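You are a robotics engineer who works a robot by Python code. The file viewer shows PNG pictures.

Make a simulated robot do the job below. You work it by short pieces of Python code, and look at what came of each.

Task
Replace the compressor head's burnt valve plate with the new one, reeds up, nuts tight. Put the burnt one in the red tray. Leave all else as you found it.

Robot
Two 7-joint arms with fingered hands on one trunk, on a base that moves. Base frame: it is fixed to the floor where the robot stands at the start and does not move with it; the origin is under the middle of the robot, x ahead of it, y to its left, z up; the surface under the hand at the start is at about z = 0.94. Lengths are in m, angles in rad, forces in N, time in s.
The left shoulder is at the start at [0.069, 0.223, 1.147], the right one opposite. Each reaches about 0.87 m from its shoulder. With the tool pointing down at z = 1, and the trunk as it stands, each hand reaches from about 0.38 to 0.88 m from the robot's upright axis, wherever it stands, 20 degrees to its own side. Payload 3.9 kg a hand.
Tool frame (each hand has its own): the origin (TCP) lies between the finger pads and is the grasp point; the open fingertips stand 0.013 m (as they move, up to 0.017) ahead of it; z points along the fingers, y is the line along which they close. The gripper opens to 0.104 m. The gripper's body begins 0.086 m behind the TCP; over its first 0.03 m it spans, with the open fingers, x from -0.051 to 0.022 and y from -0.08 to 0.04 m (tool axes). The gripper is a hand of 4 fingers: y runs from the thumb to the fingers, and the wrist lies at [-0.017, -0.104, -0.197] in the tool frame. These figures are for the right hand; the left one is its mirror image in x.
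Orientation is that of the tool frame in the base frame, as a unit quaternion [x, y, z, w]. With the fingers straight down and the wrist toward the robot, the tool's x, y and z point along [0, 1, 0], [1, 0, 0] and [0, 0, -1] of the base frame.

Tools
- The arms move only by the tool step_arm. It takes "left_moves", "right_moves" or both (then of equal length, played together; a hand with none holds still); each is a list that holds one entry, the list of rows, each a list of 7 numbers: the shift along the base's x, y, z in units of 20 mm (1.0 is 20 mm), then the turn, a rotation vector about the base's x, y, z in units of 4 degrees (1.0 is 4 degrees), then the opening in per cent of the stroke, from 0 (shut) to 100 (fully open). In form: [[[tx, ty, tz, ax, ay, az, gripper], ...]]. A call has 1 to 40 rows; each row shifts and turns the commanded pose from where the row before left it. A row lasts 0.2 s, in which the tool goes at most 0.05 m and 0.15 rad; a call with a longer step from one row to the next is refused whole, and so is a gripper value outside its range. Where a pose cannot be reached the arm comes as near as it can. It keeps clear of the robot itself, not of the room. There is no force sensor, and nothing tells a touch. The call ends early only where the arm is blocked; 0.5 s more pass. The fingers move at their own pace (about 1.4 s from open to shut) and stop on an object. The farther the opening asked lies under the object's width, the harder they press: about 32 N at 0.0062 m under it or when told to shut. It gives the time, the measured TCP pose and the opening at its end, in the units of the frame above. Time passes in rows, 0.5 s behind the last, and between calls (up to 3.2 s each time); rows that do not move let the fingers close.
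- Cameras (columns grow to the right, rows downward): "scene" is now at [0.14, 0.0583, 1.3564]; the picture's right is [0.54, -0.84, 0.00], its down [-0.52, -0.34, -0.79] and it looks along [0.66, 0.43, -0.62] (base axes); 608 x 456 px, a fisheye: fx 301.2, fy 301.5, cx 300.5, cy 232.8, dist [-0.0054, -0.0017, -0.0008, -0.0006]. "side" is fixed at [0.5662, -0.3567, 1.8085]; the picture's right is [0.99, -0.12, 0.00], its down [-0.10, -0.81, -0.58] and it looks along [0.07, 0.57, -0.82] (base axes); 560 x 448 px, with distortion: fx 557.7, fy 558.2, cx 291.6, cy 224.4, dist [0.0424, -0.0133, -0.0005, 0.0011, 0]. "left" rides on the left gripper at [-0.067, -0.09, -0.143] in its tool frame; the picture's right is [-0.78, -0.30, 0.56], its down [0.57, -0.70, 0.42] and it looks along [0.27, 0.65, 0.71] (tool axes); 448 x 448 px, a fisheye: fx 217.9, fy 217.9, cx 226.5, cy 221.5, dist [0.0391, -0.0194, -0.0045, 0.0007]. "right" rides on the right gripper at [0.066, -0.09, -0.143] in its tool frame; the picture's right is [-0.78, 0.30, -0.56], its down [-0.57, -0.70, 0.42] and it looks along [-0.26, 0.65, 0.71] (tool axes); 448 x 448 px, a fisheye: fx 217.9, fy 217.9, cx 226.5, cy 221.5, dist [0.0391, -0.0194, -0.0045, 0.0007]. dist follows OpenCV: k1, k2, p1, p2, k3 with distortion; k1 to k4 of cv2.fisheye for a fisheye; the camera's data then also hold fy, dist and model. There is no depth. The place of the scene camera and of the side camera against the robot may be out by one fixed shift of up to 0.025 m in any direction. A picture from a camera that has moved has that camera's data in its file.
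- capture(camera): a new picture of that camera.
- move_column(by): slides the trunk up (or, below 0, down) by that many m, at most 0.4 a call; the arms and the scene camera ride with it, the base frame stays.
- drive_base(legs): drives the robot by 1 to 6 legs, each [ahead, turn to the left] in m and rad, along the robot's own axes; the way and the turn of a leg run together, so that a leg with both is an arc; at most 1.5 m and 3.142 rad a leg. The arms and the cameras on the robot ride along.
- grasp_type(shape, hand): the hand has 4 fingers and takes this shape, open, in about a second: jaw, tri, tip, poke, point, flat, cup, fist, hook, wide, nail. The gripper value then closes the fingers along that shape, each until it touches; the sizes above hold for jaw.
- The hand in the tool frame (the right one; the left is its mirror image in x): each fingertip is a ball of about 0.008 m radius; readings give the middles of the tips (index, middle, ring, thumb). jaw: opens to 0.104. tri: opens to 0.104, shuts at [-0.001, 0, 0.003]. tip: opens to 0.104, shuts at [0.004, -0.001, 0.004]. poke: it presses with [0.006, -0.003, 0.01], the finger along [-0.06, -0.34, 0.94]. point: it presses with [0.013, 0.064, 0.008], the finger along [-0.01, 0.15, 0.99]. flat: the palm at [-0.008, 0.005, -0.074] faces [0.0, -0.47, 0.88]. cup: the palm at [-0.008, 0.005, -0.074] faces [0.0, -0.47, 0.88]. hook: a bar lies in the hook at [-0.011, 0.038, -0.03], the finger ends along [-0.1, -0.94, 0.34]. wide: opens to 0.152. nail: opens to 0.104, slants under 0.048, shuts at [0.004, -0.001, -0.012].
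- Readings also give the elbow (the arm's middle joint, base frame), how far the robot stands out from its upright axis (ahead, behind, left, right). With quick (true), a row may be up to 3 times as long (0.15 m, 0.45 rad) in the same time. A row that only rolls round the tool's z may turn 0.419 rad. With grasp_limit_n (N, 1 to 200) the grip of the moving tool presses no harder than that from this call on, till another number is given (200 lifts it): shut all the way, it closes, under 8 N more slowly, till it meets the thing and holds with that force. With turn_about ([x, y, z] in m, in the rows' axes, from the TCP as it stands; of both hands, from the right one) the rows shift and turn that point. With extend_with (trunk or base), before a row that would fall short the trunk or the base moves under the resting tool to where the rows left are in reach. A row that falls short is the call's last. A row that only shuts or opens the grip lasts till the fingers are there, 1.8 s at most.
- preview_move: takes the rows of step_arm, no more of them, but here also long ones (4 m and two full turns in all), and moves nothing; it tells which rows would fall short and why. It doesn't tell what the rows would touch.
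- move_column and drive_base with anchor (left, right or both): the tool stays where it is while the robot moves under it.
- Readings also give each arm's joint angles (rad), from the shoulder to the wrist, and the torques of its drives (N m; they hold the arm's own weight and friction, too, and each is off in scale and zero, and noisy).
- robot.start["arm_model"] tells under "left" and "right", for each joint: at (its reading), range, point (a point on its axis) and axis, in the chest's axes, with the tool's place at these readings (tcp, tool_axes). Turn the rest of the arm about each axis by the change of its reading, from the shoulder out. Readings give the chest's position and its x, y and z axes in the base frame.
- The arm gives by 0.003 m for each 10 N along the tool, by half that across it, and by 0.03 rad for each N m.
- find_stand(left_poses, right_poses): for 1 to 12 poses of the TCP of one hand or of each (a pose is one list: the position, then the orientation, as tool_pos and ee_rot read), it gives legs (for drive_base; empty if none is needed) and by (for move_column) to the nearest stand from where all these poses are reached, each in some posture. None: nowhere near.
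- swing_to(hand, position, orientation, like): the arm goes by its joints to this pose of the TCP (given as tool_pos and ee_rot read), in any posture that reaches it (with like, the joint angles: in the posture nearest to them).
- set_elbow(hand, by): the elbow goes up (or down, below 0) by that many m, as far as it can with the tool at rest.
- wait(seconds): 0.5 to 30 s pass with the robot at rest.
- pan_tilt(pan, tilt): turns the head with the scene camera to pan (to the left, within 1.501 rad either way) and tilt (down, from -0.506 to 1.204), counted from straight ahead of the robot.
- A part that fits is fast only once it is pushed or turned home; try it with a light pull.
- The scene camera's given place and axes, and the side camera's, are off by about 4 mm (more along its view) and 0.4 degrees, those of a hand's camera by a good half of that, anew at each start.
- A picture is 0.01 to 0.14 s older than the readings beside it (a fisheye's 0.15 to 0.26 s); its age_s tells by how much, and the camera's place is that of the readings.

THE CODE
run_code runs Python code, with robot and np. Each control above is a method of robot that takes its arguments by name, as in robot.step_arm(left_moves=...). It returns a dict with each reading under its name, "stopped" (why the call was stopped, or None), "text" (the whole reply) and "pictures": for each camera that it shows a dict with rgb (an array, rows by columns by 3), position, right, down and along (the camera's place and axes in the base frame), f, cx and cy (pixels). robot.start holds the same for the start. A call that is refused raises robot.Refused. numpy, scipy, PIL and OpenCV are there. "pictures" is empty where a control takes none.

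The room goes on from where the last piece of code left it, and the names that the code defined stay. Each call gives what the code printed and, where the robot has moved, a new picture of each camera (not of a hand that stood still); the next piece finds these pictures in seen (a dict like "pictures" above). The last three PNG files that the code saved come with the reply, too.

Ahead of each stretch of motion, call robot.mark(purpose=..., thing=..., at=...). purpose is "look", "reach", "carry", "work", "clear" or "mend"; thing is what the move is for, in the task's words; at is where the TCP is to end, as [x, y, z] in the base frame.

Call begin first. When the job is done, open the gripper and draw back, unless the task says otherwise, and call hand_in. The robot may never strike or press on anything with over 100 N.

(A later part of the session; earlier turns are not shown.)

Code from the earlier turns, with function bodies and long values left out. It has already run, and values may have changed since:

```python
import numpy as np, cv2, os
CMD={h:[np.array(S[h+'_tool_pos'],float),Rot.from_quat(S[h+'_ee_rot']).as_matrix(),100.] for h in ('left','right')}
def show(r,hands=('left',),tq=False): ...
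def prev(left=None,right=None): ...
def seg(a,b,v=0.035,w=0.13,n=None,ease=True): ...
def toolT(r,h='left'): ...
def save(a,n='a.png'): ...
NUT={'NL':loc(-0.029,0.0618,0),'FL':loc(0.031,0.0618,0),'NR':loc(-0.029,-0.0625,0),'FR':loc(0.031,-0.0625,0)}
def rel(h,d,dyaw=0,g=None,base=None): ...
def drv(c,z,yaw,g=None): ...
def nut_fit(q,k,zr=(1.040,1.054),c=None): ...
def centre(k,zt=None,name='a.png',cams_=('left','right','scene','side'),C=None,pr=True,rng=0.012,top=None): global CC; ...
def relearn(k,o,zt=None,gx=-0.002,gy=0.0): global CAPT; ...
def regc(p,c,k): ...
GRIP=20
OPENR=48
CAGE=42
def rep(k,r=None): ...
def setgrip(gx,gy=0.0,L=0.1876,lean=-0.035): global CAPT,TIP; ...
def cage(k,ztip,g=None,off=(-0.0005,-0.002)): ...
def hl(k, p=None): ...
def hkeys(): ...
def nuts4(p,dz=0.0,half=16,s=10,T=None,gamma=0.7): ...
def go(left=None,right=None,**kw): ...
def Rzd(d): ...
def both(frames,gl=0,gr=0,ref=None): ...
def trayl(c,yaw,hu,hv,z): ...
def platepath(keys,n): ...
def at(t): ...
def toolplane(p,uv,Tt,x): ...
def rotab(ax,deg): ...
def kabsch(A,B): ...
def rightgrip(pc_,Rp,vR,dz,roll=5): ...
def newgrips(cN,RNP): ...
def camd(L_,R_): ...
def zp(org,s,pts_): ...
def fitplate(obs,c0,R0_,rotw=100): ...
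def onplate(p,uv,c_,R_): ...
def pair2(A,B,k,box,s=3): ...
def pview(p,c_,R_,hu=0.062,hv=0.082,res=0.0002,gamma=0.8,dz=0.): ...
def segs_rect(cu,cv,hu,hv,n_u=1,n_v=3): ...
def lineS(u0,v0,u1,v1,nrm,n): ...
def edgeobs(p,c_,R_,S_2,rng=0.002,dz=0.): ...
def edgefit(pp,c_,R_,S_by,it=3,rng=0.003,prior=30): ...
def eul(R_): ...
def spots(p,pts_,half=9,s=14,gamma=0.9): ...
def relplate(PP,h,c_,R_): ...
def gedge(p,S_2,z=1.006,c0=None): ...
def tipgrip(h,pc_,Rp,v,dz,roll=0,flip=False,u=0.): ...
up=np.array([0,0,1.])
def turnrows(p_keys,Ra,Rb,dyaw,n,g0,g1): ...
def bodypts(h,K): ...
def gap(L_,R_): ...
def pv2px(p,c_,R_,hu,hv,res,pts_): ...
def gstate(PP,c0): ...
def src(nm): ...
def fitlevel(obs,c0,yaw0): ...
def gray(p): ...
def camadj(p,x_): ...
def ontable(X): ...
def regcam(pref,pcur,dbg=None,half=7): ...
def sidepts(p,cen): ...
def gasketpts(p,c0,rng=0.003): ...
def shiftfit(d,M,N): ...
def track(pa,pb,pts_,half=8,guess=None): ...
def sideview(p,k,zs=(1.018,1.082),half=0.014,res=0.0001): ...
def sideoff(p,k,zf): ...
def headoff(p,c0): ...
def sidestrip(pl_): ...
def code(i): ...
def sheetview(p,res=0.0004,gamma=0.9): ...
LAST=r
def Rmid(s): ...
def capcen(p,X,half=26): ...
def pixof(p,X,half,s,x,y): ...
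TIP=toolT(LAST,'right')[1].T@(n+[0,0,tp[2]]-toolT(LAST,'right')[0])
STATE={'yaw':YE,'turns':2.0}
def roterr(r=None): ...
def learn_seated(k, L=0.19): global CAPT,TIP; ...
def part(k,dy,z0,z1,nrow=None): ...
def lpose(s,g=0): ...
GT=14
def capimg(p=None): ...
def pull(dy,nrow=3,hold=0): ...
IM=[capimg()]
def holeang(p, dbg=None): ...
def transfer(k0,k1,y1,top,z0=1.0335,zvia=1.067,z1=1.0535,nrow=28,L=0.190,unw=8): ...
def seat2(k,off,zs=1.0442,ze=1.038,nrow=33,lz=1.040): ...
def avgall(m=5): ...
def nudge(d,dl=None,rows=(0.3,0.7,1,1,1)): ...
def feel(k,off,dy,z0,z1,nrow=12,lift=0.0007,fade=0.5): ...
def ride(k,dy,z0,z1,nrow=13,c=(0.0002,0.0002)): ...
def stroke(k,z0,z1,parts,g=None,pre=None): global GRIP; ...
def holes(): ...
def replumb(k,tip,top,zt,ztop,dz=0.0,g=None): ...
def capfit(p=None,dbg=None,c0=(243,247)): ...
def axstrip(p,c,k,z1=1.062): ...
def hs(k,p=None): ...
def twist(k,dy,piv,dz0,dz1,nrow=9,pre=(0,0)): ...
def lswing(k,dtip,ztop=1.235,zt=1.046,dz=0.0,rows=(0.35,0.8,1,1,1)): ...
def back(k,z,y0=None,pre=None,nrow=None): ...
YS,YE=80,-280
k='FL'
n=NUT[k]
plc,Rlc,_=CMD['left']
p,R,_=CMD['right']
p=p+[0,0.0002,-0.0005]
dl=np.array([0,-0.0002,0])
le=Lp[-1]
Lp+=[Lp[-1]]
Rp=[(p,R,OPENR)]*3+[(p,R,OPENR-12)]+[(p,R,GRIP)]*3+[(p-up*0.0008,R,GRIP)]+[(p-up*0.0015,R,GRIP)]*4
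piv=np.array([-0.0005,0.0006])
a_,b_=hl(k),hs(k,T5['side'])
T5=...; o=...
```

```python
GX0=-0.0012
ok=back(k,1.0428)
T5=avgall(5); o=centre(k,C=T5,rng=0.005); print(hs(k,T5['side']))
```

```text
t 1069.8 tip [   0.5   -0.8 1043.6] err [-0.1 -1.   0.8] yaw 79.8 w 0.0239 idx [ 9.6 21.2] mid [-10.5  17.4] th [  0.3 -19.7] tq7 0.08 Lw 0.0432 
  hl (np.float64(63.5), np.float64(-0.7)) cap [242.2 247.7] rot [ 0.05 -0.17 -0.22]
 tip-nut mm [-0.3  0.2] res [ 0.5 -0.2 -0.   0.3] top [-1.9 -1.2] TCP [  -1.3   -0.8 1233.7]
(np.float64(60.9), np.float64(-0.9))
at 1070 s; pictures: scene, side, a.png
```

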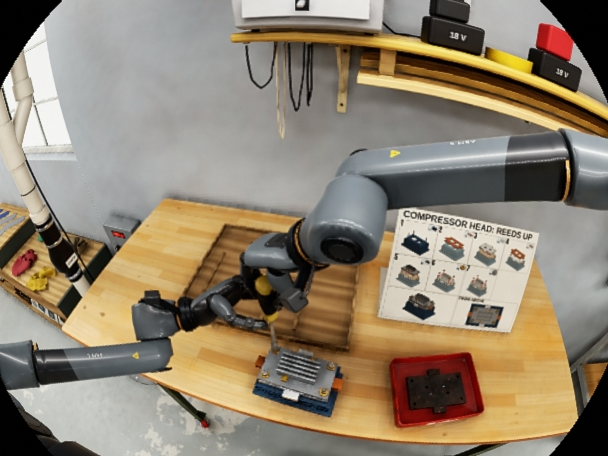

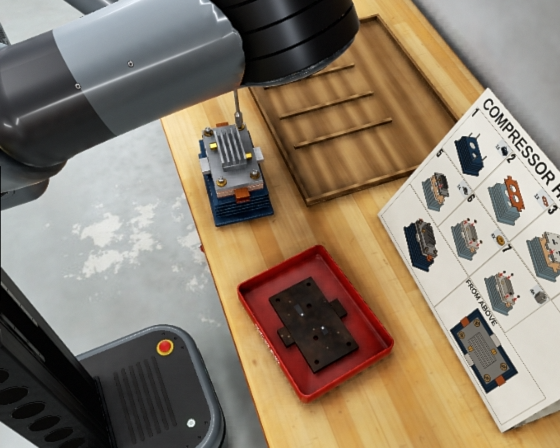

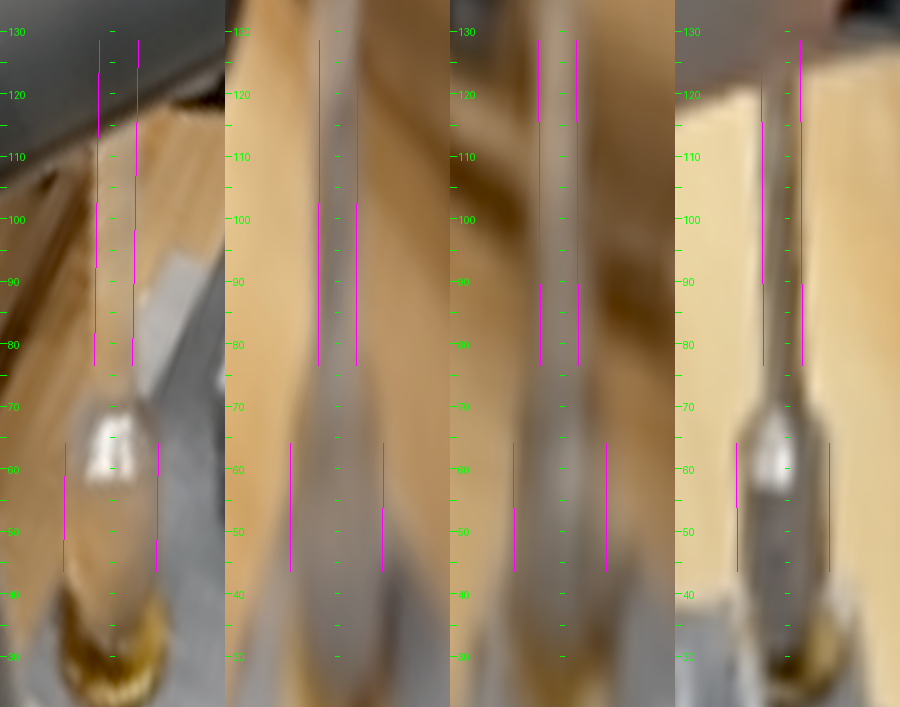

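```python
relearn(k,np.array([-0.0004,0.0003]),zt=1.0436,gx=0.0003,gy=-0.0005); print(TIP)
CFL=(-0.0005,0.0003)
r=ride(k,130,1.0426,1.0400,nrow=14,c=CFL); a_,b_=hl(k),hs(k); print(b_)
T5=avgall(3); o=centre(k,C=T5,rng=0.006,cams_=('left','side'))
if (a_[0]+b_[0])/2<61 and np.linalg.norm(o-CFL)<0.002:
    r=ride(k,230,1.0398,1.0368,nrow=21,c=CFL); T5=avgall(3); o=centre(k,C=T5,rng=0.006)
```

```text
[-0.0001 -0.0057  0.19  ]
 t 1073.1 tip [  -0.2    0.8 1040.5] err [ 1.1 -0.6  0.5] yaw -49.8 w 0.0224 idx [ 9.6 21.2] mid [-10.5  17.4] th [  0.5 -20.2] tq7 0.04 Lw 0.0432 
  turns 1.36 rot [0.34 0.21 0.24] hl (np.float64(60.7), np.float64(-1.2)) cap [241.7 248. ]
(np.float64(60.2), np.float64(-1.5))
 tip-nut mm [-0.6  0.7] res [0. 0.] top [ 0.3 -0.9] TCP [   0.6   -0.9 1230.6]
 t 1077.8 tip [  -0.5   -0.7 1036.6] err [-0.  -1.5 -0.2] yaw 79.8 w 0.0228 idx [ 9.6 21.2] mid [-11.   17.8] th [  0.1 -21.3] tq7 0.03 Lw 0.0432 
  turns 2.00 rot [ 0.15  0.   -0.21] hl (np.float64(56.2), np.float64(-0.7)) cap [240.  248.4]
 tip-nut mm [-0.4 -0.2] res [ 0.3 -0.7  0.7  0.2] top [-2.1 -0.2] TCP [  -0.2   -0.8 1226.7]
at 1078 s; pictures: scene, right, side, a.png
```

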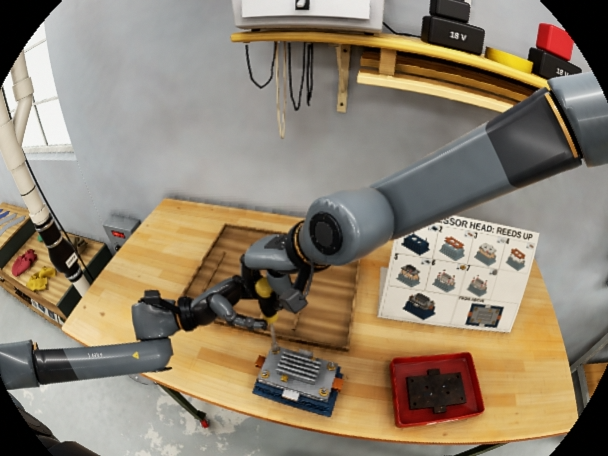

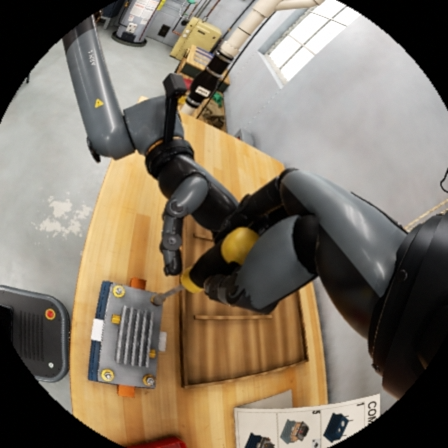

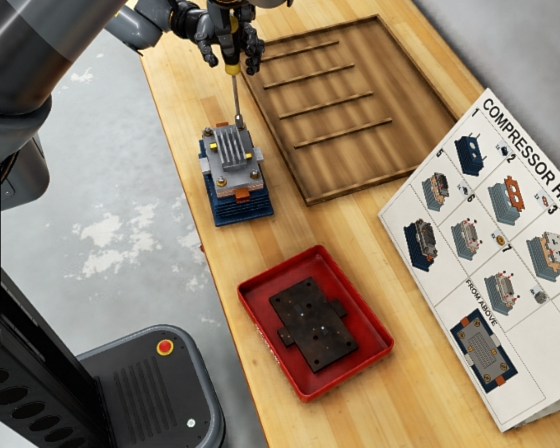

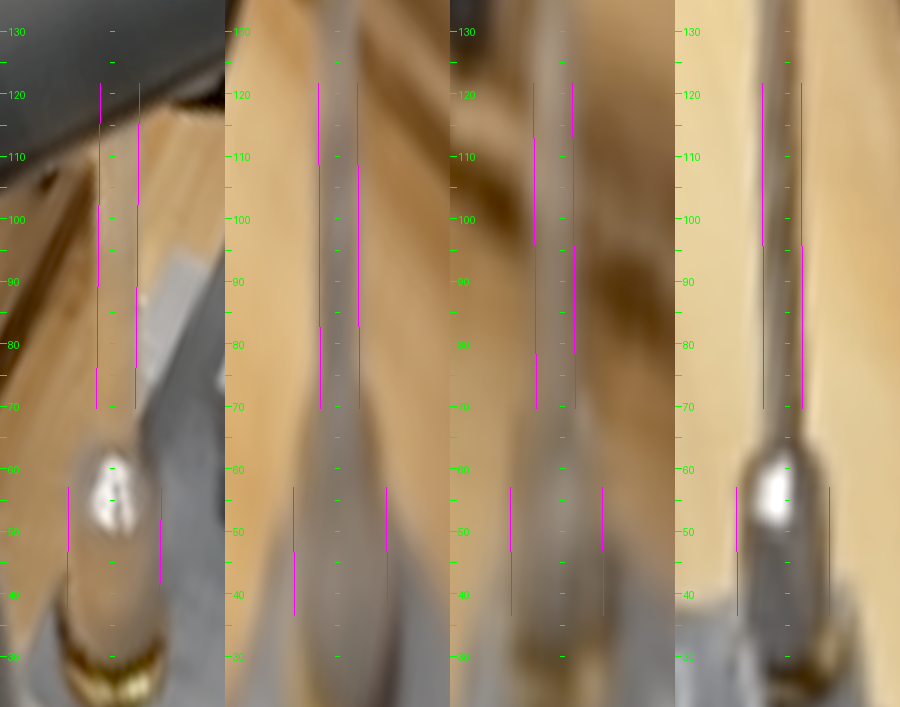

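```python
robot.mark(purpose='work',thing='far-left nut',at=drv(n,1.035,YE)[0].tolist())
GX0=-0.0018
res=stroke(k,1.0360,1.0355,[360],pre=(0.001,0.0)); print(res)
if res is None:
    cp=capfit()[0]; v=toolT(LAST,'right')[1][:,0]*np.clip((cp[0]-243)*0.0005,-0.003,0.003)
    res=stroke(k,1.0355,1.0350,[180,90,90],g=GT,pre=(v[0],v[1])); print(res)
save(np.hstack(IM),'b.png')
o=centre(k,rng=0.005,cams_=('left','side'))
```

```text
t 1088.1 tip [  -1.    -0.8 1035.8] err [-0.4 -0.7 -0.2] yaw 80.0 w 0.0245 idx [ 9.  22.5] mid [-11.   19.2] th [  0.3 -19.3] tq7 0.1 Lw 0.043 
  hl (np.float64(54.7), np.float64(-1.1)) cap [241.8 246.8] rot [-0.03  0.18  0.02]
 t 1095.0 tip [  -0.9   -0.7 1035.5] err [-0.9 -0.8 -0. ] yaw 80.1 w 0.0231 idx [ 8.9 20.9] mid [-10.8  18.4] th [ -0.6 -19.6] tq7 0.1 Lw 0.043 
  turns 3.00 rot [-0.03  0.05  0.13] hl (np.float64(54.5), np.float64(-0.6)) cap [240.6 247.8]
None
 t 1106.2 tip [  -1.    -0.6 1036. ] err [-0.8 -0.8  0.5] yaw 79.9 w 0.0194 idx [ 8.9 20.9] mid [-10.8  18.4] th [ -0.9 -19.7] tq7 0.06 Lw 0.0438 
  hl (np.float64(54.8), np.float64(-0.8)) cap [241.9 248.2] rot [ 0.07  0.06 -0.1 ]
 t 1110.8 tip [   1.2    1.3 1035.7] err [-0.4  0.3  0.4] yaw -100.0 w 0.0197 idx [ 8.1 20.7] mid [-10.8  18.4] th [ -0.9 -19.7] tq7 0.11 Lw 0.0438 
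  turns 3.50 rot [ 0.23 -0.43  0.02] hl (np.float64(55.3), np.float64(-0.7)) cap [241.7 248. ]
 t 1113.0 tip [   1.6    0.2 1035.3] err [ 1.1 -0.2  0.2] yaw 170.0 w 0.0197 idx [ 8.1 20.7] mid [-10.8  18.4] th [ -0.9 -19.7] tq7 0.0 Lw 0.0438 
  turns 3.75 rot [ 0.07 -0.09  0.02] hl (np.float64(55.2), np.float64(-0.5)) cap [241.2 248.3]
 t 1115.3 tip [  -1.    -0.3 1036.2] err [-1.1 -1.6  1.2] yaw 80.2 w 0.02 idx [ 8.1 20.7] mid [-10.8  18.4] th [ -0.9 -19.7] tq7 0.04 Lw 0.0438 
  turns 4.00 rot [0.31 0.04 0.25] hl (np.float64(54.5), np.float64(-0.7)) cap [241.  248.4]
None
 tip-nut mm [-0.9  0.7] res [-0.  0.] top [-1.7 -0.2] TCP [  -2.5   -0.8 1226.3]
at 1115 s; pictures: scene, side, b.png, a.png
```

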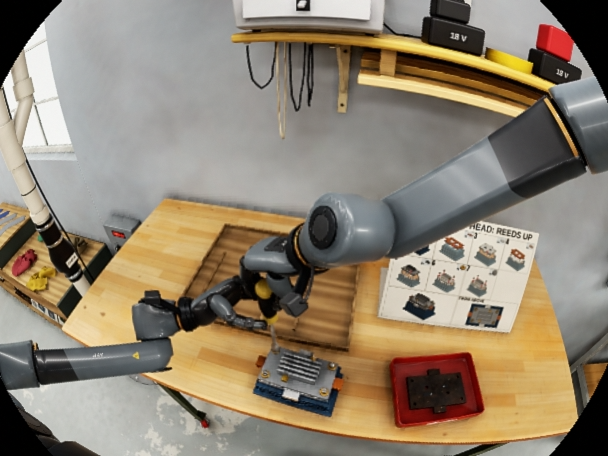

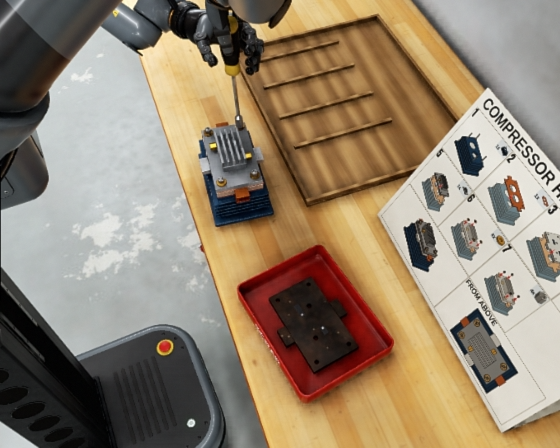

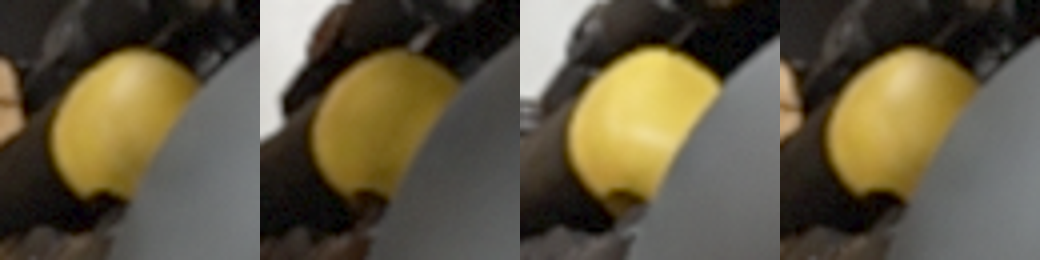

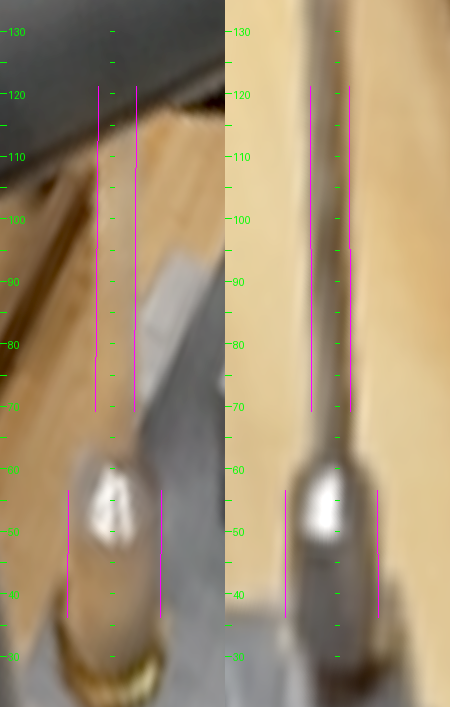

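```python
robot.mark(purpose='work',thing='far-left nut',at=drv(n,1.034,-100)[0].tolist())
res=stroke(k,1.0338,1.0336,[60]*6,g=GT); print(res)
save(np.hstack(IM),'b.png')
o=centre(k,rng=0.005,cams_=('left','side'))
```

```text
t 1125.1 tip [   0.5   -1.8 1035.4] err [ 0.3 -1.2  1.6] yaw 80.2 w 0.0217 idx [ 8.9 20.7] mid [-11.4  18.9] th [ -0.1 -17.9] tq7 0.07 Lw 0.0427 
  hl (np.float64(54.8), np.float64(-0.5)) cap [241.4 246. ] rot [-0.17 -0.04  0.24]
 t 1126.7 tip [  -0.9   -0.5 1034.2] err [-0.5 -0.3  0.4] yaw 20.1 w 0.0218 idx [ 8.9 20.7] mid [-11.4  18.9] th [ -1.  -16.7] tq7 0.03 Lw 0.0426 
  turns 4.17 rot [-0.12  0.18  0.11] hl (np.float64(54.0), np.float64(-1.6)) cap [241.7 246.3]
 t 1128.3 tip [  -0.8    0.6 1034.1] err [-1.2 -0.4  0.4] yaw -39.8 w 0.0216 idx [ 8.9 20.7] mid [-11.4  18.9] th [ -1.  -16.7] tq7 0.14 Lw 0.0426 
  turns 4.33 rot [ 0.23 -0.06  0.21] hl (np.float64(58.5), np.float64(-0.2)) cap [242.4 244.7]
 t 1129.8 tip [   1.7    0.8 1035.2] err [0.1 1.  1.5] yaw -99.4 w 0.0202 idx [ 9.  20.3] mid [-11.2  20.5] th [ -3.9 -17.8] tq7 0.38 Lw 0.0426 
  turns 4.50 rot [-0.11 -0.43  0.59] hl (np.float64(55.0), np.float64(-0.8)) cap [243.5 246.1]
resists e 0.35 t7 0.38 th -3.9 dc [2.1 0.1]
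 tip-nut mm [-0.7  0.3] res [-0.  0.] top [-1.   0.3] TCP [   1.3    0.7 1225.3]
at 1130 s; pictures: scene, right, side, b.png, a.png
```

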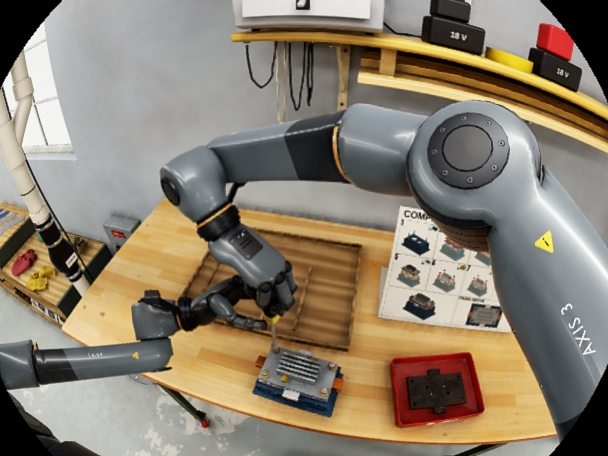

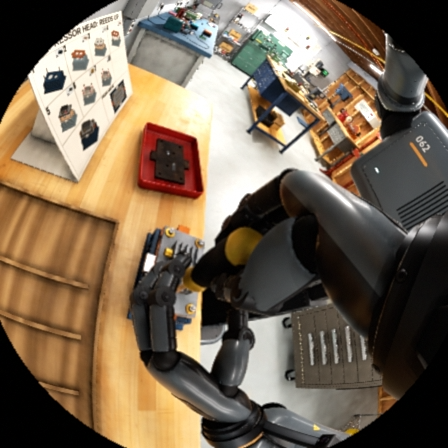

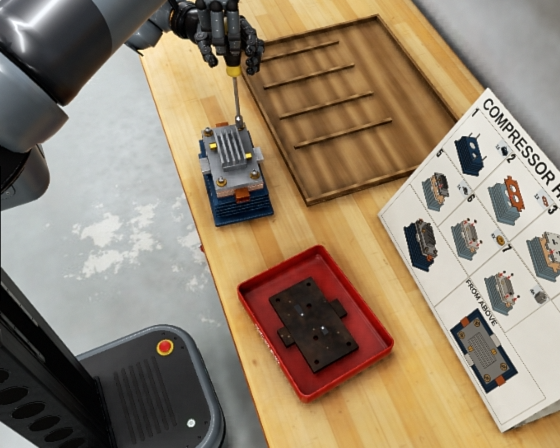

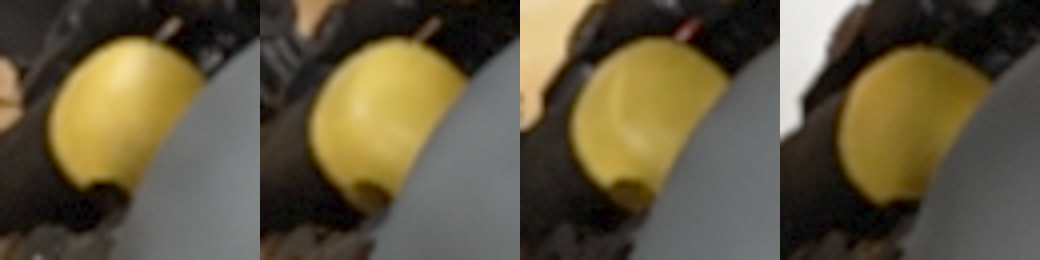

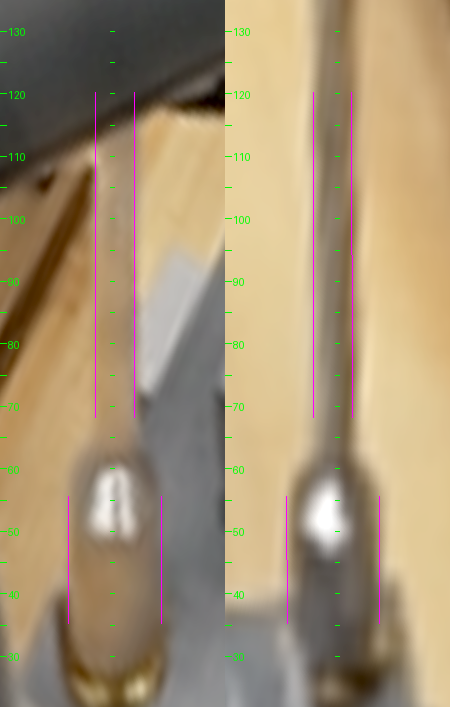

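```python
IM[:]=[capimg()]; Hs=[holes()]
r=pull(30,nrow=3); IM.append(capimg()); Hs.append(holes())
save(np.vstack(Hs),'a.png')
```

```text
t 1130.7 tip [   1.1    0.7 1035. ] err [-0.2  1.3  1.3] yaw -128.9 w 0.0204 idx [ 9.  20.3] mid [-11.2  17.8] th [ -3.9 -18.3] tq7 0.6 Lw 0.0426 
   rot [-0.31 -0.24  1.11] cap [240.7 244.1] tq [0.72, 1.12, 0.6]
at 1131 s; pictures: scene, right, side, a.png
```

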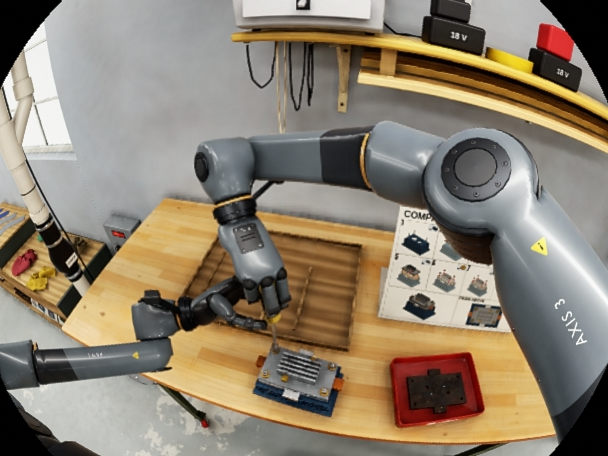

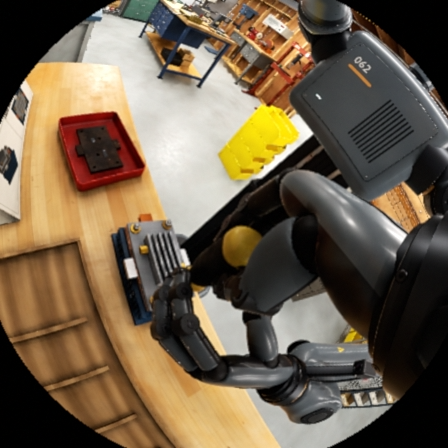

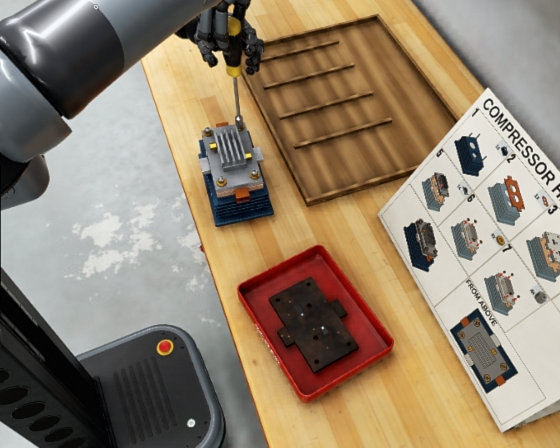

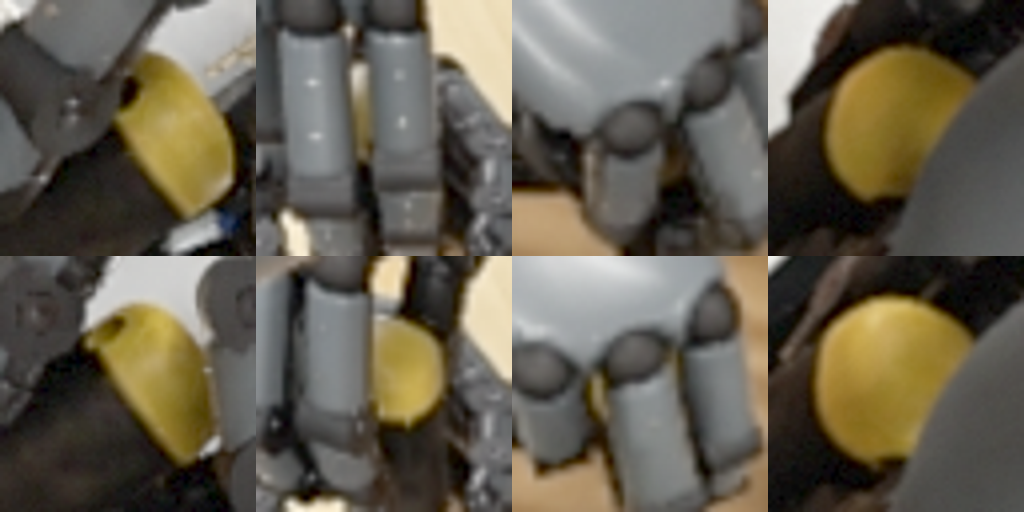

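```python
r=pull(17,nrow=2); Hs.append(holes())
save(np.vstack(Hs[1:]),'a.png')
T5=avgall(3); o=centre(k,C=T5,rng=0.005,cams_=('left','side'),name='b.png')
```

```text
t 1131.6 tip [  -1.4    1.7 1034.8] err [-1.6  2.2  1.1] yaw -146.1 w 0.0195 idx [ 9.4 21.3] mid [-10.8  11.9] th [ -2.  -16.1] tq7 0.7 Lw 0.0426 
   rot [-0.31  0.16  0.95] cap [233.4 239. ] tq [0.46, 1.43, 0.7]
 tip-nut mm [-0.4  0.9] res [0. 0.] top [ 1.2 -6.2] TCP [  -0.6    1.6 1224.9]
at 1132 s; pictures: scene, right, side, a.png, b.png
```

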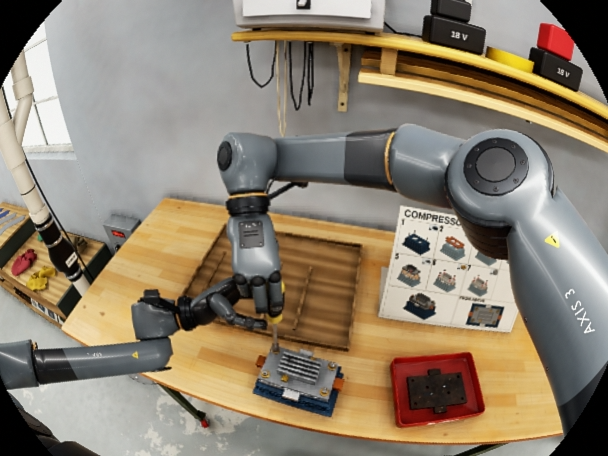

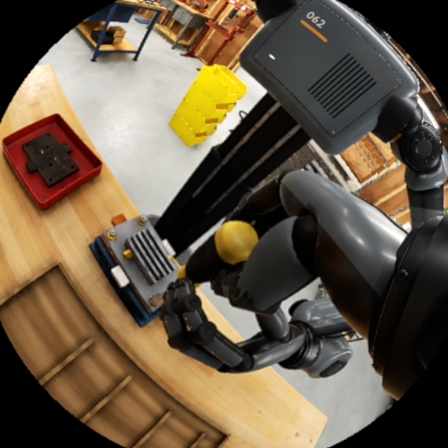

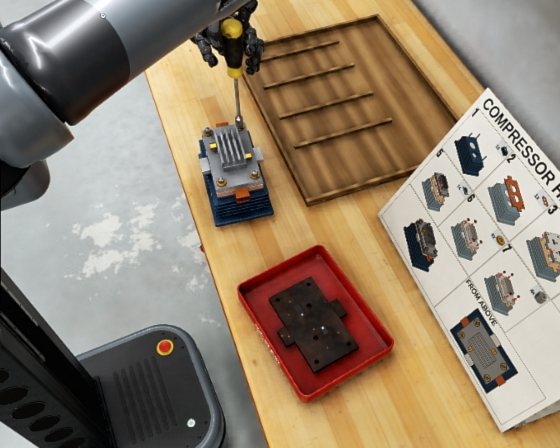

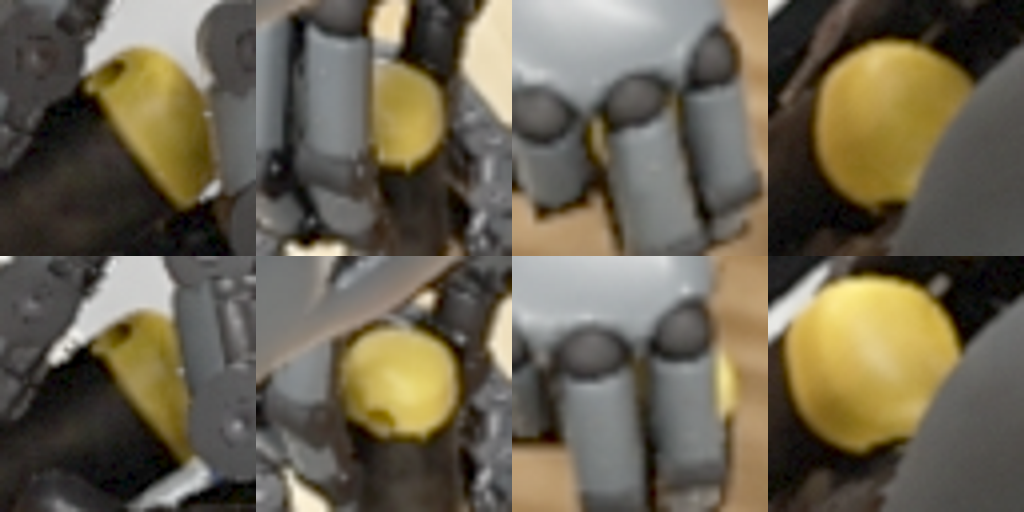

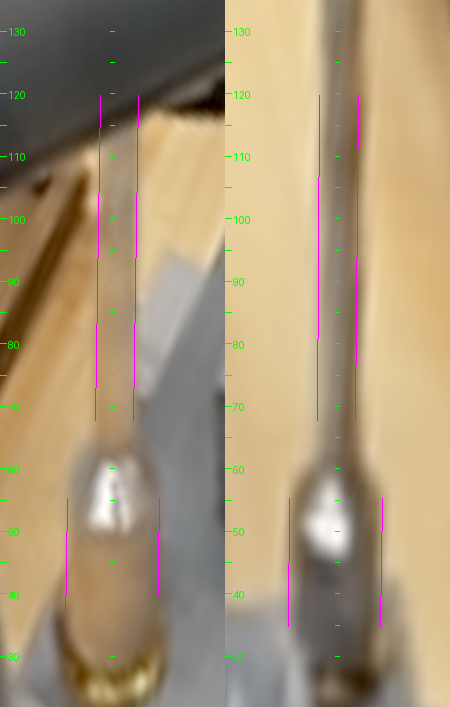

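```python
YS,YE=20,-280
Lp,Rp=transfer('FL','NL',YS,(0.0017,-0.0060),z0=1.0338,zvia=1.056,z1=1.0485,nrow=16,unw=12)
Lp,Rp=Lp[:-6],Rp[:-6]; Lp+=[Lp[-1]]*2; Rp+=[Rp[-1]]*2
t_=prev(Lp,Rp); print(len(Rp),t_.split('\n')[0][:400]); assert t_.startswith('every row')
robot.mark(purpose='carry',thing='nut driver',at=Lp[-1][0].tolist())
r=go(left=Lp,right=Rp,quick=True); k='NL'; n=NUT[k]; STATE.update(yaw=YS,turns=0.0); rep(k); show(r,('left','right')); print(r['left_fingertips'])
NLpre=T5['left']
T5=avgall(6); o=centre(k,C=T5,rng=0.012); print(hl(k),hs(k,T5['side']),capfit())
print('NL',nut_fit(regc(NLpre,'left','NL'),'NL',(1.039,1.046)))
save(np.vstack([nuts4(T5[c],half=12,s=13) for c in ('right','scene','side')]),'b.png')
```

```text
23 every row is in reach
 t 1138.9 tip [  -0.3   -0.3 1048.3] err [-0.5  0.  -0.2] yaw 20.0 w 0.05 idx [10.5 32.7] mid [-10.5  33. ] th [  0.4 -33. ] tq7 0.1 Lw 0.0217 
left pos [0.5029 0.3998 1.2039] err mm [-0.1  0.8 -0.8] yaw 4.9 rot err [ 0.12 -0.11 -0.07] w 0.0217 t 1138.9 stop None
right pos [0.5037 0.3967 1.2384] err mm [-0.5  0.  -0.2] yaw 20.0 rot err [-0.09 -0.07 -0.05] w 0.05 t 1138.9 stop None
[[-0.0086, 0.0214, 0.0037], [0.0107, 0.0193, 0.0036], [0.0316, 0.017, -0.0001], [-0.0009, -0.0163, 0.0029]]
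 tip-nut mm [-5.5  0.6] res [ 1.2 -0.  -0.7  0.5] top [ 2.6 -5.4] TCP [  -0.7    0.5 1238.4]
(np.float64(66.5), np.float64(2.1)) (np.float64(69.2), np.float64(-6.9)) (array([253.7323, 255.2516]), np.float64(0.523886176050698))
NL (np.float64(1.04235), np.float64(-27.7), np.float64(11.1))
at 1139 s; pictures: scene, right, left, side, a.png, b.png
```

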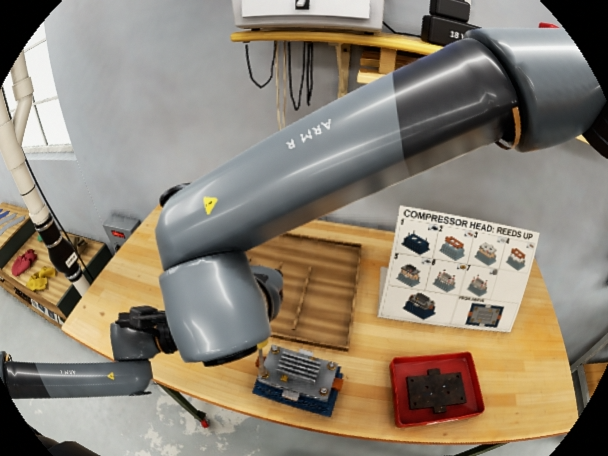

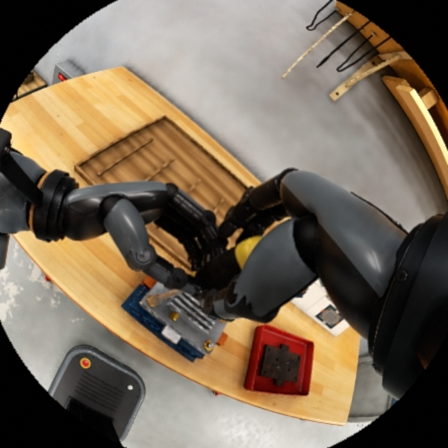

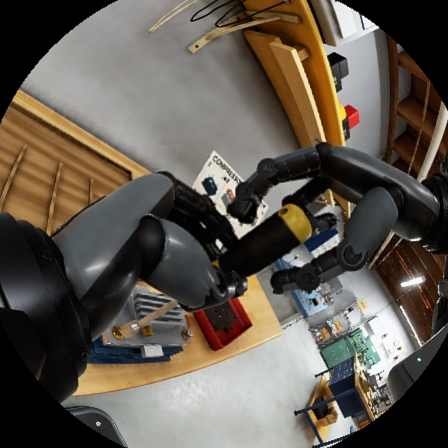

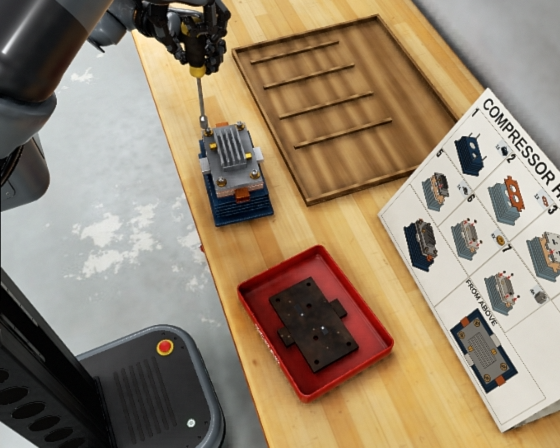

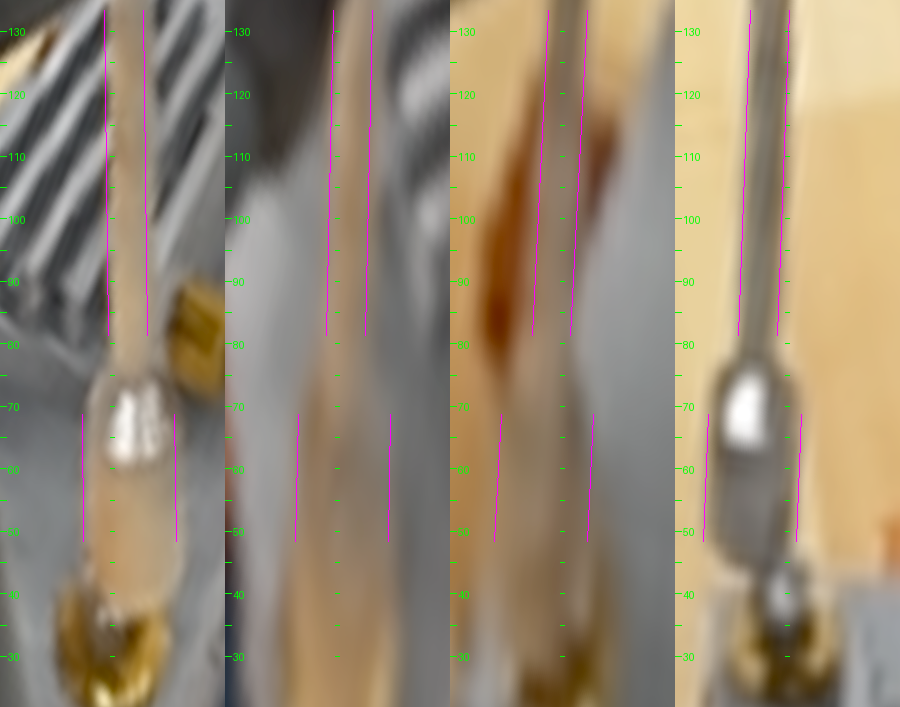

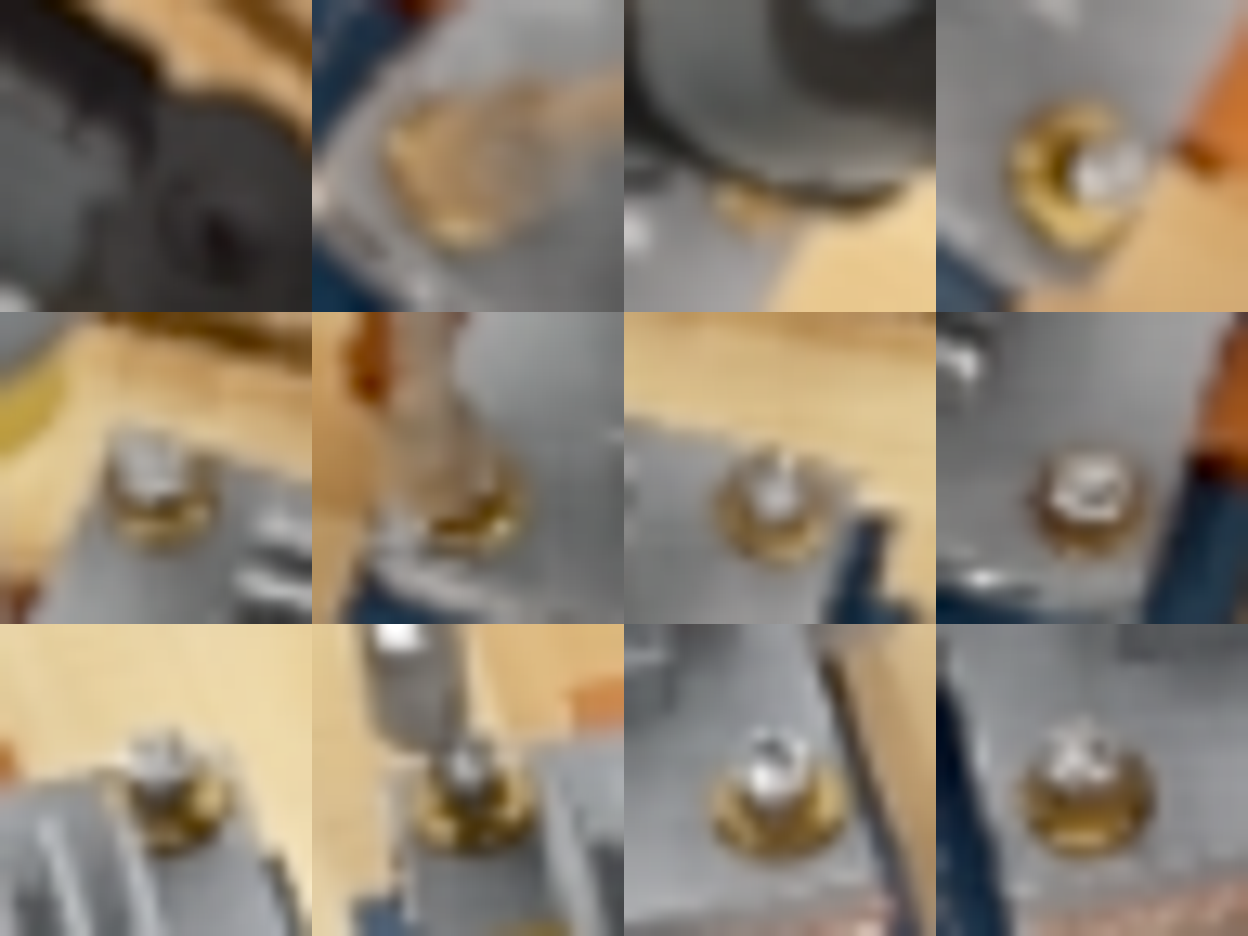

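```python
rows=(0.25,0.65,0.92,1,1,1)
Lp=[(a+np.array([-0.0032,0.0058,0])*s,b,c) for (a,b,c),s in zip(lswing(k,(0.0080,-0.0060),ztop=1.238,zt=1.049,dz=-0.004,rows=rows),rows)]
setgrip(-0.0015,L=0.190); e=drv(n,1.0425,YS,OPENR); Rp=seg(tuple(CMD['right']),e,n=4)
robot.mark(purpose='reach',thing='near-left nut',at=Lp[-1][0].tolist())
r=go(left=Lp,right=Rp); show(r,('left','right'))
T5=avgall(5); o=centre(k,C=T5,rng=0.005); print(hl(k),hs(k,T5['side']),capfit())
```

```text
left pos [0.5009 0.4034 1.1991] err mm [-0.3 -0.3 -1.5] yaw 5.0 rot err [-0.14  0.04 -0.07] w 0.0216 t 1140.4 stop None
right pos [0.5027 0.3972 1.2324] err mm [-1.2 -0.4 -0.2] yaw 20.0 rot err [-0.03  0.03 -0.05] w 0.05 t 1140.4 stop None
 tip-nut mm [-1.7  1.1] res [ 0.4 -0.3  0.4 -0. ] top [-0.3 -3. ] TCP [  -1.7    1.  1232.4]
(np.float64(66.3), np.float64(-0.1)) (np.float64(64.6), np.float64(-3.0)) (array([245.5406, 248.6351]), np.float64(0.47746729220888573))
at 1140 s; pictures: scene, right, left, side, a.png
```

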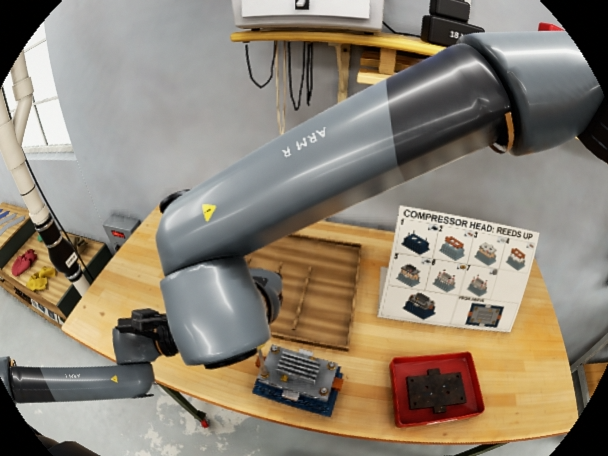

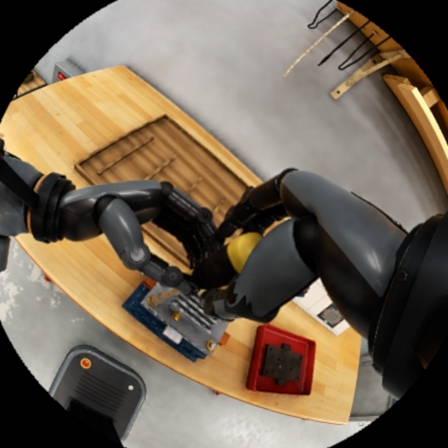

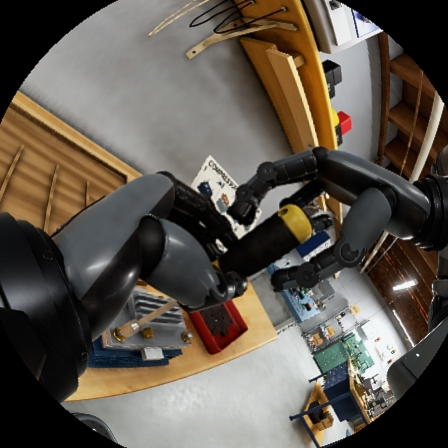

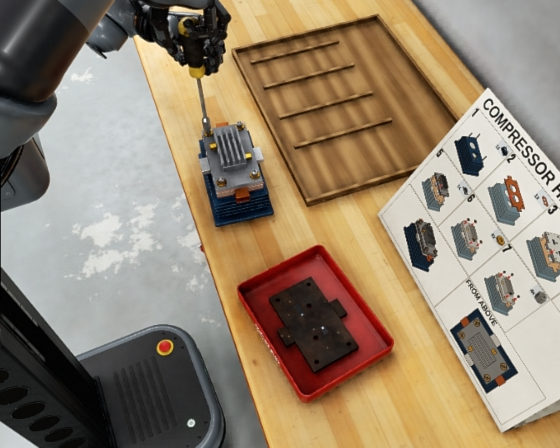

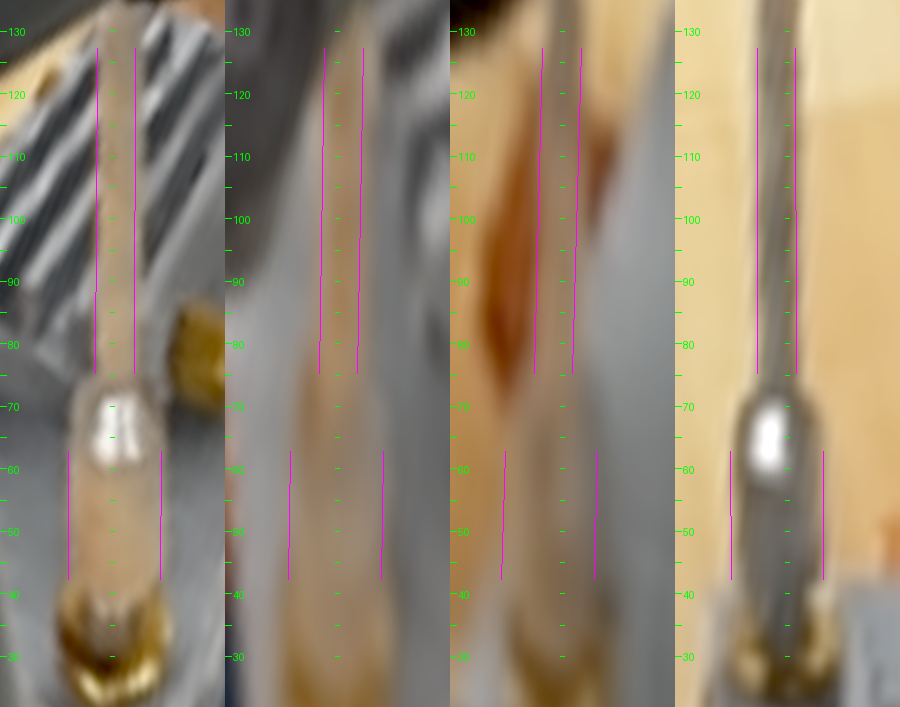

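```python
plc,Rlc,_=CMD['left']; p,R,_=CMD['right']; p=p+[0.0008,-0.0018,-0.003]; dl=np.array([0.0009,0.0,0])
Lp=[(plc+dl*s+up*z,Rlc,0) for s,z in ((0.9,-0.001),(1,-0.003),(1,-0.005),(1,-0.006))]; le=Lp[-1]; Lp+=[le]*5+[(le[0],Rlc,CAGE)]+seg((le[0],Rlc,CAGE),cage(k,1.037),n=2); Lp+=[Lp[-1]]
Rp=seg(tuple(CMD['right']),(p,R,OPENR),n=3)+[(p,R,OPENR-12)]+[(p,R,GT)]*4+[(p-up*0.001,R,GT)]+[(p-up*0.002,R,GT)]*4
robot.mark(purpose='work',thing='near-left nut',at=Rp[-1][0].tolist())
r=go(left=Lp,right=Rp); rep(k); E0=roterr()[2]
T5=avgall(5); o=centre(k,C=T5,rng=0.005); print(hl(k),hs(k,T5['side']),capfit(),E0)
```

```text
t 1145.2 tip [  -0.    -1.4 1040.3] err [-0.7 -0.   2.8] yaw 20.0 w 0.0232 idx [ 8.4 20.6] mid [-11.1  20.8] th [ -0.5 -19.7] tq7 0.04 Lw 0.0442 
 tip-nut mm [0.8 1.9] res [-0.6  0.7 -1.   0.1] top [ 1.8 -2.1] TCP [  -0.4   -0.4 1230.4]
(np.float64(64.3), np.float64(-1.8)) (np.float64(58.0), np.float64(-0.1)) (array([247.4461, 247.0842]), np.float64(0.5352474577631622)) 0.046590806762259414
at 1145 s; pictures: scene, right, left, side, a.png
```

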